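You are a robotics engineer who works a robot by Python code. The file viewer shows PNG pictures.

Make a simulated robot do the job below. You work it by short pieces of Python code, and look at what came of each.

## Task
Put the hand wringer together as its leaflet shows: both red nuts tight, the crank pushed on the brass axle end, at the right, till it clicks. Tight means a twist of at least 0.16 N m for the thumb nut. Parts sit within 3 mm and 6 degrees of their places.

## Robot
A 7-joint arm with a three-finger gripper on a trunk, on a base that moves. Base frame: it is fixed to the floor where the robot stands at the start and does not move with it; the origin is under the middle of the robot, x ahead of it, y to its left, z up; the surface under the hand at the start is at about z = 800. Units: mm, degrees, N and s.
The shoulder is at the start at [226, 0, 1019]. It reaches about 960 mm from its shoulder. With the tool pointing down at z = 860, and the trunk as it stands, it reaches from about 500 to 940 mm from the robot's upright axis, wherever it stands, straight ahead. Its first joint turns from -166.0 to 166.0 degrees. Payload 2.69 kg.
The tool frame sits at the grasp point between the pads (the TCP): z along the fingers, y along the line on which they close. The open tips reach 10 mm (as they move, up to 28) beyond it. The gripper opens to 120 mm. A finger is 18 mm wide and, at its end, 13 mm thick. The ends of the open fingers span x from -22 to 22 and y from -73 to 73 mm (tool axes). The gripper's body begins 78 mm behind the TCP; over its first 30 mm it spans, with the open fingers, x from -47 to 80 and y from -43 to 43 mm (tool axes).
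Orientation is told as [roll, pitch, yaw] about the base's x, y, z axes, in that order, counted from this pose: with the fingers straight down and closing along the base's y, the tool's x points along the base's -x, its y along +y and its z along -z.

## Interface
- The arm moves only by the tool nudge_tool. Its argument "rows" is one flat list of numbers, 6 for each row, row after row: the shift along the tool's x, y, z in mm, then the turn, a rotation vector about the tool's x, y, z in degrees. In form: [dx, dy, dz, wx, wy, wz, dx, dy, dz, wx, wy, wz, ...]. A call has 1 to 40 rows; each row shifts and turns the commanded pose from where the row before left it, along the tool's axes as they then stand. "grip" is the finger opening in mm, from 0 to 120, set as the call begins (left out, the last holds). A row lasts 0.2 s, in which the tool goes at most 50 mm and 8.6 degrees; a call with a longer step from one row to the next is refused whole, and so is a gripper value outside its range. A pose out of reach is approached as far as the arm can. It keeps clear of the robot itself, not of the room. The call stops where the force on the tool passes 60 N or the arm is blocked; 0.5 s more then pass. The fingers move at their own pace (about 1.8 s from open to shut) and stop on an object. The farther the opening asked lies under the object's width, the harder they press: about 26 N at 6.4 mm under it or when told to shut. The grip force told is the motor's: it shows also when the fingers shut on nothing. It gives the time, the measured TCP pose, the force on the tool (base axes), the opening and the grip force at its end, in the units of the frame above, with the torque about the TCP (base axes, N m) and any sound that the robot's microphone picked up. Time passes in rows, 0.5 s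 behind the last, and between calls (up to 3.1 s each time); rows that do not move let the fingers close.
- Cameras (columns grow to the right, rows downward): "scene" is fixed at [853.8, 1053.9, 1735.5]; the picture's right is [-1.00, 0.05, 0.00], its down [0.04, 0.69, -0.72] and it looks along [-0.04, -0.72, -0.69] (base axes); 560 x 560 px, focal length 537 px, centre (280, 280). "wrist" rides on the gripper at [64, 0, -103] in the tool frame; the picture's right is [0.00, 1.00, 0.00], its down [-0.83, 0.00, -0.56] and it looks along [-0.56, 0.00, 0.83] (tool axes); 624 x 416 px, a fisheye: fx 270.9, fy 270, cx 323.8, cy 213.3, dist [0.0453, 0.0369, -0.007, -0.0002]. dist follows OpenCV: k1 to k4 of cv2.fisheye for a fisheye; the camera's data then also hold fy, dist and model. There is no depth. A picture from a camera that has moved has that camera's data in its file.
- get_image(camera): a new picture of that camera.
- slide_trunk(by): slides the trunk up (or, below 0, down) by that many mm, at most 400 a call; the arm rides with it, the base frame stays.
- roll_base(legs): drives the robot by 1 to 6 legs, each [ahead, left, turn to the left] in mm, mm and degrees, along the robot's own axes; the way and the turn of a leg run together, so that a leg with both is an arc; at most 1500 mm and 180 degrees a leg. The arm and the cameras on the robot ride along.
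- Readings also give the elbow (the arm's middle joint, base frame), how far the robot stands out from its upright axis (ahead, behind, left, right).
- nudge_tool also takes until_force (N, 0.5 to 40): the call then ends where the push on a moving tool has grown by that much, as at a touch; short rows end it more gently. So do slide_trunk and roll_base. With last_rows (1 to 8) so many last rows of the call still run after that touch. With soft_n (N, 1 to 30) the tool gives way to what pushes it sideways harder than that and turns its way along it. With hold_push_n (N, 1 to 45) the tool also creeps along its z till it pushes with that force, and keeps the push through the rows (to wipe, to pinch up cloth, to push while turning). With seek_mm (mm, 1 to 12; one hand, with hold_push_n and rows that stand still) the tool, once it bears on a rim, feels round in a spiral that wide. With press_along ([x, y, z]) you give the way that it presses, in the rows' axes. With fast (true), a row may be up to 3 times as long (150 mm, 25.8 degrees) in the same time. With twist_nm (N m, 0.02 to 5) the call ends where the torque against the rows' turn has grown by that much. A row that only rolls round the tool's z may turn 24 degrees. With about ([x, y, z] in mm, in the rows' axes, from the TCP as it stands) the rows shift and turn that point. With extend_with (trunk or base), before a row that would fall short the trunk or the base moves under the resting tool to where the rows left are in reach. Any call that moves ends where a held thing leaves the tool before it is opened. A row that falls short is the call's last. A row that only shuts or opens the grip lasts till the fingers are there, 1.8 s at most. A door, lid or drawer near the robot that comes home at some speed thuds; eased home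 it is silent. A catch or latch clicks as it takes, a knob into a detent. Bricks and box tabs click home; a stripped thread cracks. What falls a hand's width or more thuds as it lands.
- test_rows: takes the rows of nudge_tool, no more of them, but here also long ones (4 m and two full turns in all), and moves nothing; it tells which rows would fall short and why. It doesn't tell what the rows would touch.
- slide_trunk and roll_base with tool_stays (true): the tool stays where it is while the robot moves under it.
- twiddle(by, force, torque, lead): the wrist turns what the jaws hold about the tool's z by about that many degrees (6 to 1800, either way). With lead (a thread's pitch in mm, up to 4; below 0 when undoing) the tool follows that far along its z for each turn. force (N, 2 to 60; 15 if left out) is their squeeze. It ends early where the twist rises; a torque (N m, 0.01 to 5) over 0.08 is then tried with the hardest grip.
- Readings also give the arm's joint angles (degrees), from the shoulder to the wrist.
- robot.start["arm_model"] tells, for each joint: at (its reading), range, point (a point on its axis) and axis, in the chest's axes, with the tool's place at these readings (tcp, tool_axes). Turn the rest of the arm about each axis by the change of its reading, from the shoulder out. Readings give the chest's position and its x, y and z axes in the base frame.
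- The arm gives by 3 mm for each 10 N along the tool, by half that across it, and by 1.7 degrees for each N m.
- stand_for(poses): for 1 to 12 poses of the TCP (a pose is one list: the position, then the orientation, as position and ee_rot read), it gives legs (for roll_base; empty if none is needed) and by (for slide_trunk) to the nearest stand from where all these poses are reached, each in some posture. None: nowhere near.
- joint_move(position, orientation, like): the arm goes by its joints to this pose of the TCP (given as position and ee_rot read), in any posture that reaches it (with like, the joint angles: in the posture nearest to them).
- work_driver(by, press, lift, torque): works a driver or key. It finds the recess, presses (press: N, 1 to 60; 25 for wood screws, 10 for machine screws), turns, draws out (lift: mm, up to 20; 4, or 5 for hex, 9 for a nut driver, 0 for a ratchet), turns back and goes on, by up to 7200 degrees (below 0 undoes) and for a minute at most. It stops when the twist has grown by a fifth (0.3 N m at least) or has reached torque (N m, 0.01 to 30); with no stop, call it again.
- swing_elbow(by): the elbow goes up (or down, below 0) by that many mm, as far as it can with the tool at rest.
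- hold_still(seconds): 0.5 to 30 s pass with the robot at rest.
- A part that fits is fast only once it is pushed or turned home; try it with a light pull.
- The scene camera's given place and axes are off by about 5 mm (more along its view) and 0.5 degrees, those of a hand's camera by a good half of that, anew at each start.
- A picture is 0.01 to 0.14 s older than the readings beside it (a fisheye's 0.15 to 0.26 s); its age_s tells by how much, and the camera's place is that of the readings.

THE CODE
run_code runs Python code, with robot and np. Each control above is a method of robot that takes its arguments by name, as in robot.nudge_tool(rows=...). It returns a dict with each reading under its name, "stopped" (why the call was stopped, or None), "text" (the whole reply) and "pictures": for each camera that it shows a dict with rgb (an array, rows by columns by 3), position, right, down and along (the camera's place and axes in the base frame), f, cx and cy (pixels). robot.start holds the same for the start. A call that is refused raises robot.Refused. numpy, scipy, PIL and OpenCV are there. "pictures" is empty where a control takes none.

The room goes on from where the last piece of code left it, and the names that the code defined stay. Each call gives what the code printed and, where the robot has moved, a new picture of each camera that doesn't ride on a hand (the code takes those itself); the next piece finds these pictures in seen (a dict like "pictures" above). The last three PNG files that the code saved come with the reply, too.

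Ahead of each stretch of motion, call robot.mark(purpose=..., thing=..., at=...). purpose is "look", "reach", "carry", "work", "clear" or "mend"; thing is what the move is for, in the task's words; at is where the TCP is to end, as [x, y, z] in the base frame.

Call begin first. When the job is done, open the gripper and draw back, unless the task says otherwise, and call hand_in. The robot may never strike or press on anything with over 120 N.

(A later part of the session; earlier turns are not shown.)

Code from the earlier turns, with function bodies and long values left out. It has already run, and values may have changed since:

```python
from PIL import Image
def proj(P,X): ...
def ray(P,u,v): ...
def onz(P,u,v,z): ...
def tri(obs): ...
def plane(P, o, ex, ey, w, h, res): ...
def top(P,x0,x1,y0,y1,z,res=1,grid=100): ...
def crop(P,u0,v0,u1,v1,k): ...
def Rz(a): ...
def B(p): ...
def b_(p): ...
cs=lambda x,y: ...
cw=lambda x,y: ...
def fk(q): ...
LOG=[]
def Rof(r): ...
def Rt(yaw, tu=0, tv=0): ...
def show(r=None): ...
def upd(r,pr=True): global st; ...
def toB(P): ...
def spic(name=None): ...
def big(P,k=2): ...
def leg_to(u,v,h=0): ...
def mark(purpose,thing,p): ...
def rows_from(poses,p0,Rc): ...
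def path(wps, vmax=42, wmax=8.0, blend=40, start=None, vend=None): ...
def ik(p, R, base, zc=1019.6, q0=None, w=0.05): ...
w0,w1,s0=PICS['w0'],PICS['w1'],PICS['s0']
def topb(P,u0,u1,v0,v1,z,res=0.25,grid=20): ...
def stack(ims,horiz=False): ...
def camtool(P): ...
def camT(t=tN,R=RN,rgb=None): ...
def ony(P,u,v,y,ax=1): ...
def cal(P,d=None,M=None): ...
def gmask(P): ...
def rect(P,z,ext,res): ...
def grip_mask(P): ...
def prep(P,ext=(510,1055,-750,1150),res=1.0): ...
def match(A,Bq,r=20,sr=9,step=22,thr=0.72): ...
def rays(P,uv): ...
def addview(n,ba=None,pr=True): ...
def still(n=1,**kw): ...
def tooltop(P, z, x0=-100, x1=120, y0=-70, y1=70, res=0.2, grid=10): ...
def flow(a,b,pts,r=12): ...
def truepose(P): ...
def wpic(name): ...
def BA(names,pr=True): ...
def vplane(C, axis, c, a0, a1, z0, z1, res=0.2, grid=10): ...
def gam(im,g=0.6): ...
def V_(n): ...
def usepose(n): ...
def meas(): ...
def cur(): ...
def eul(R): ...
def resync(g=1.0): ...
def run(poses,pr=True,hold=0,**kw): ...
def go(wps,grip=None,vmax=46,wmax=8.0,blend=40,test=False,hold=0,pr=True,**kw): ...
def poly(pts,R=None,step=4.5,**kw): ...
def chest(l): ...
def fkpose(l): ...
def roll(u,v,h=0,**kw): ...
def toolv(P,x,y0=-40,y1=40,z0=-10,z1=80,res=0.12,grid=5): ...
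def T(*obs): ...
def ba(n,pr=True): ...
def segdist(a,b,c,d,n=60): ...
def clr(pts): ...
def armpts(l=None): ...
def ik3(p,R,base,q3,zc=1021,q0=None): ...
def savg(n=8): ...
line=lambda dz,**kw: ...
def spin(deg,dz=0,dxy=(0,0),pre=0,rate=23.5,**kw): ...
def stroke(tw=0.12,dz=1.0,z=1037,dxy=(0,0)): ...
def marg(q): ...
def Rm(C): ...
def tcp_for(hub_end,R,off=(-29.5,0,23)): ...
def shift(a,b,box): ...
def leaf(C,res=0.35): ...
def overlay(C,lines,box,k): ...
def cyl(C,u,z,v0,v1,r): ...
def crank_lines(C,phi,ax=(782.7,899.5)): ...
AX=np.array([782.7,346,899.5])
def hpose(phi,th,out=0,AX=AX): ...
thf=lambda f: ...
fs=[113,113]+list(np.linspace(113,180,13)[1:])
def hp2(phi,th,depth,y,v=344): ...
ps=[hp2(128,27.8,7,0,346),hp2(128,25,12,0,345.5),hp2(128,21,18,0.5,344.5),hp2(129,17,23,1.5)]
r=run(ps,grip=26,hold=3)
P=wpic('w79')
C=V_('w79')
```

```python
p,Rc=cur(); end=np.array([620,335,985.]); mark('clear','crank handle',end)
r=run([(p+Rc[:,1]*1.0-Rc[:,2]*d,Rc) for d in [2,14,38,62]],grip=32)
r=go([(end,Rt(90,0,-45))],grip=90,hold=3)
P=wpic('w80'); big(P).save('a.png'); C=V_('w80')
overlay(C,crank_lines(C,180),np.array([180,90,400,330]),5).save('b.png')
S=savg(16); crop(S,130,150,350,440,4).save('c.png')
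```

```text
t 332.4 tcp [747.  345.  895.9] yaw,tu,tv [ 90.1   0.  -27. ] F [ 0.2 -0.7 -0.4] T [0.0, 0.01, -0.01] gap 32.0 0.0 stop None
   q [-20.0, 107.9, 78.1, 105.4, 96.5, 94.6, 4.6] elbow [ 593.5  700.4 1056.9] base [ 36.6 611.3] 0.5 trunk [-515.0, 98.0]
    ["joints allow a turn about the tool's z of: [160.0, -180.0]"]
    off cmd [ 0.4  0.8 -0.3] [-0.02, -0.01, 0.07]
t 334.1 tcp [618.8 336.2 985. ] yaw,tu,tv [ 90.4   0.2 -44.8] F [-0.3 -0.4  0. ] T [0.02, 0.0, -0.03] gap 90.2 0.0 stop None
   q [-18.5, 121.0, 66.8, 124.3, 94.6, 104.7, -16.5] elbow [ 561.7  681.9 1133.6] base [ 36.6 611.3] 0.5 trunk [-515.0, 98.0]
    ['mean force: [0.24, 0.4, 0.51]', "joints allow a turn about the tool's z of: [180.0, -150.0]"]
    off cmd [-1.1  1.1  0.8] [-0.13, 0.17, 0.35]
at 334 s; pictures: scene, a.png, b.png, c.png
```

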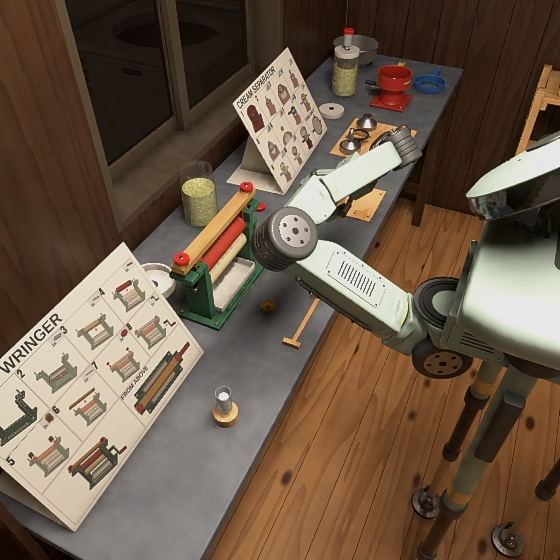

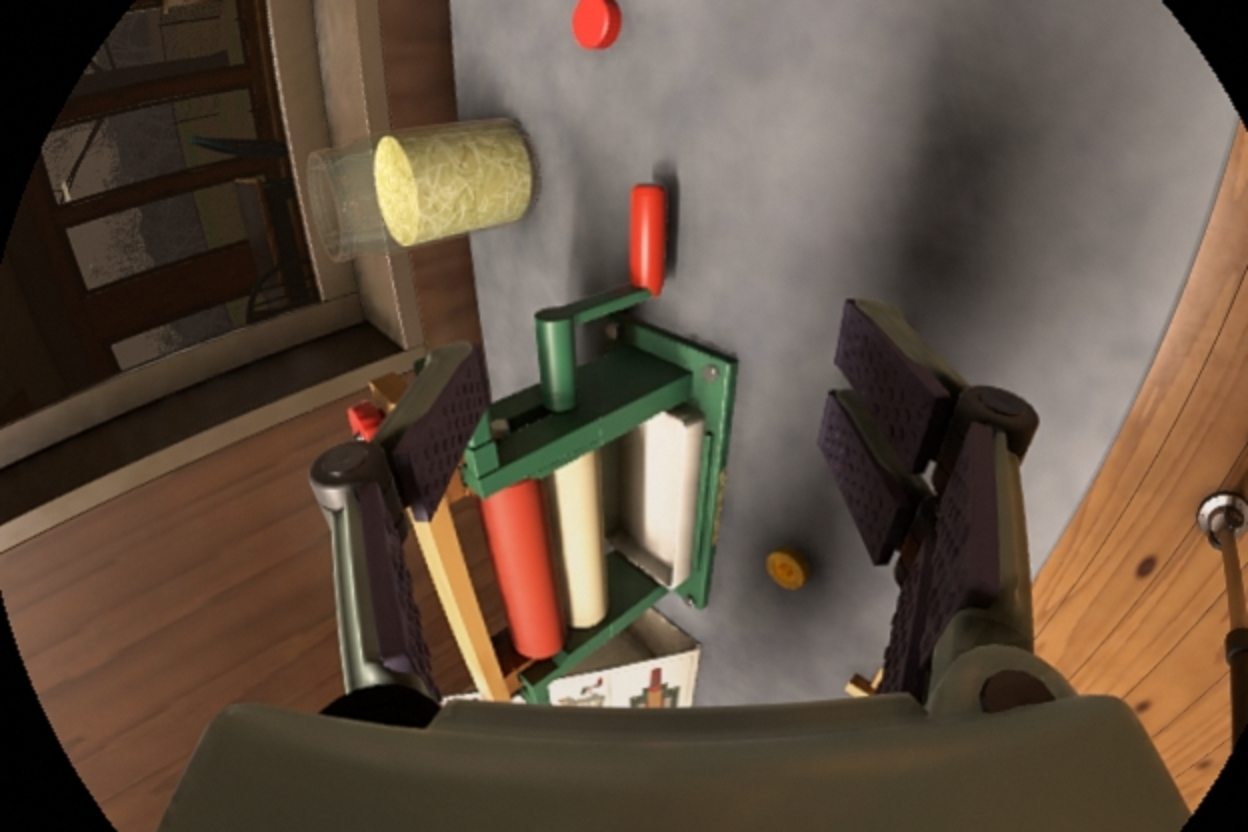

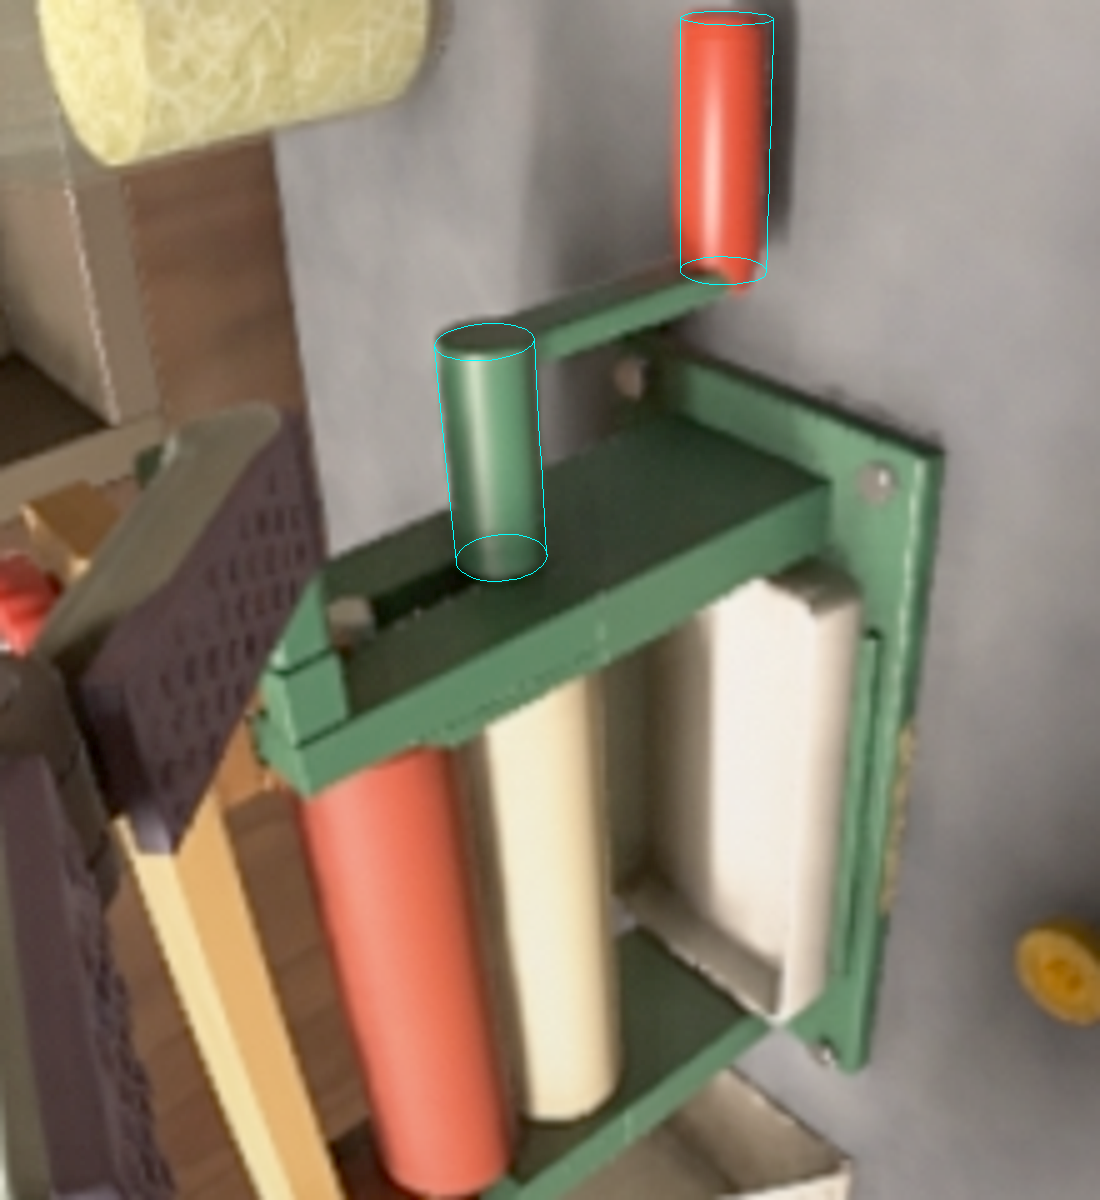

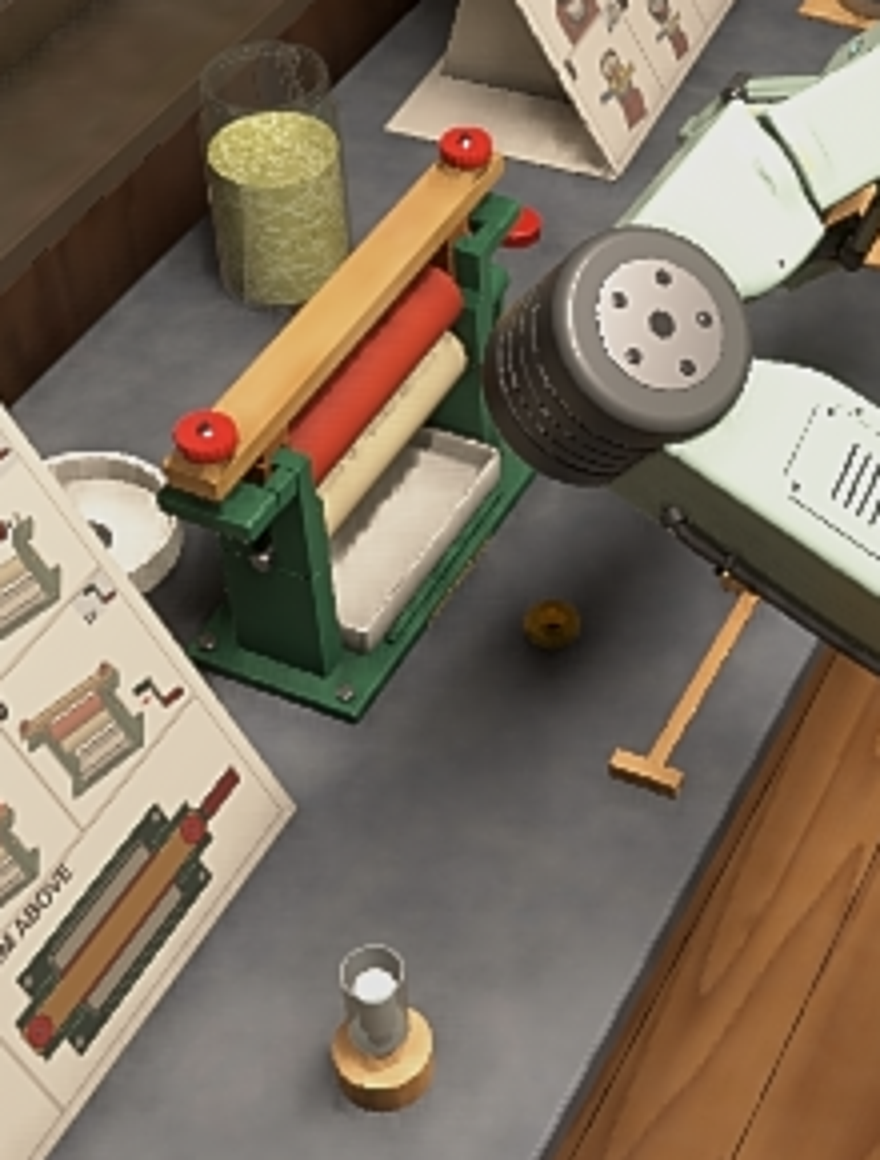

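```python
A=s0['rgb'].astype(float); Bq=S['rgb'].astype(float)
d=np.clip(np.abs(A-Bq).max(2)*3,0,255).astype(np.uint8)
stack([Image.fromarray(s0['rgb']),Image.fromarray(S['rgb']),Image.fromarray(np.dstack([d]*3))],True).save('a.png')
print([(l.get('t'),[x for x in l['text'].split('\n') if 'heard' in x]) for l in LOG if 'heard' in l['text']])
print(max(np.linalg.norm(l['force']) for l in LOG))
stack([gam(vplane(V_(n),'u',782.5,370,470,870,1000,0.18,10),0.6) for n in ['w74','w80']],True).save('b.png')
```

```text
[(309.0, ['heard: snap'])]
8.1
at 334 s; pictures: a.png, b.png
```

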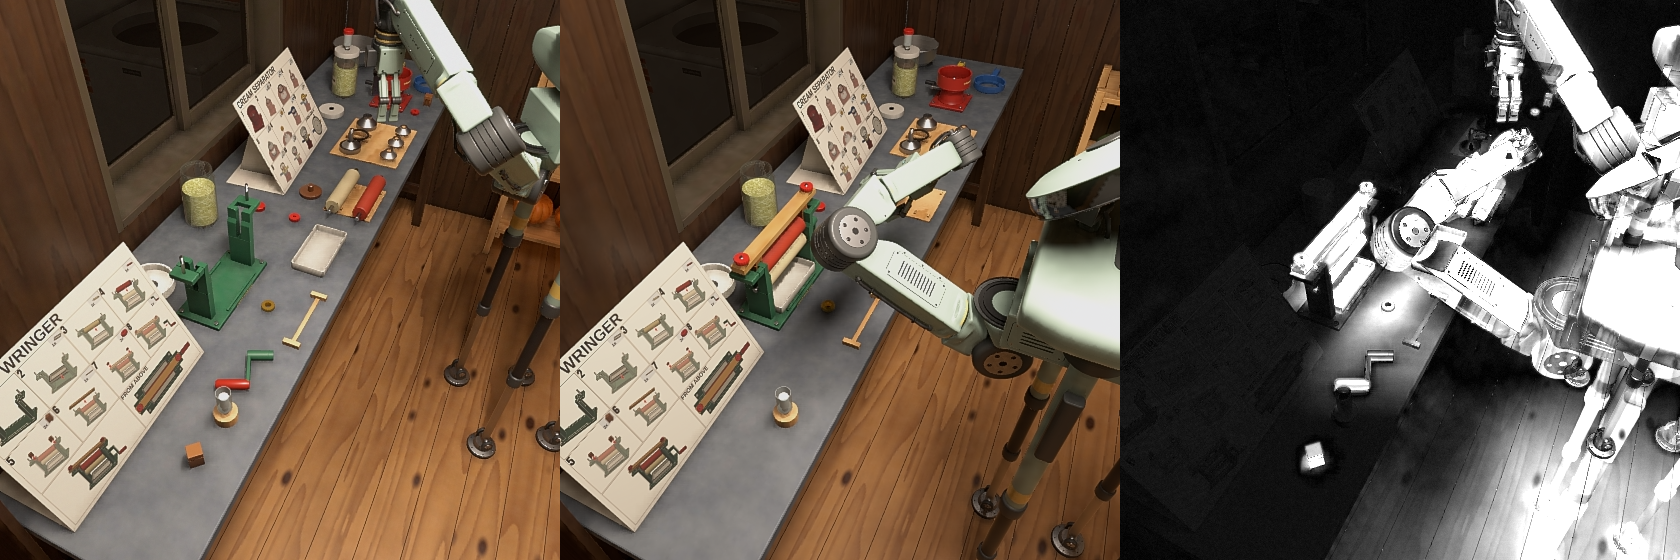

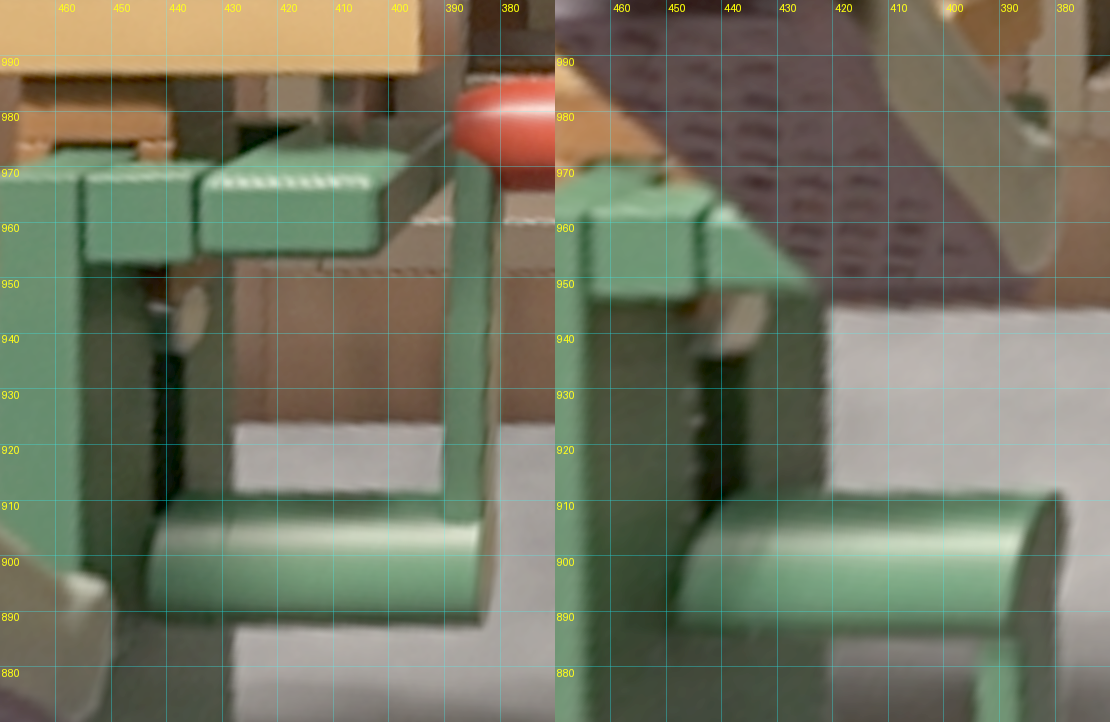

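Request:
hand_in()

```text
Handed in.
```

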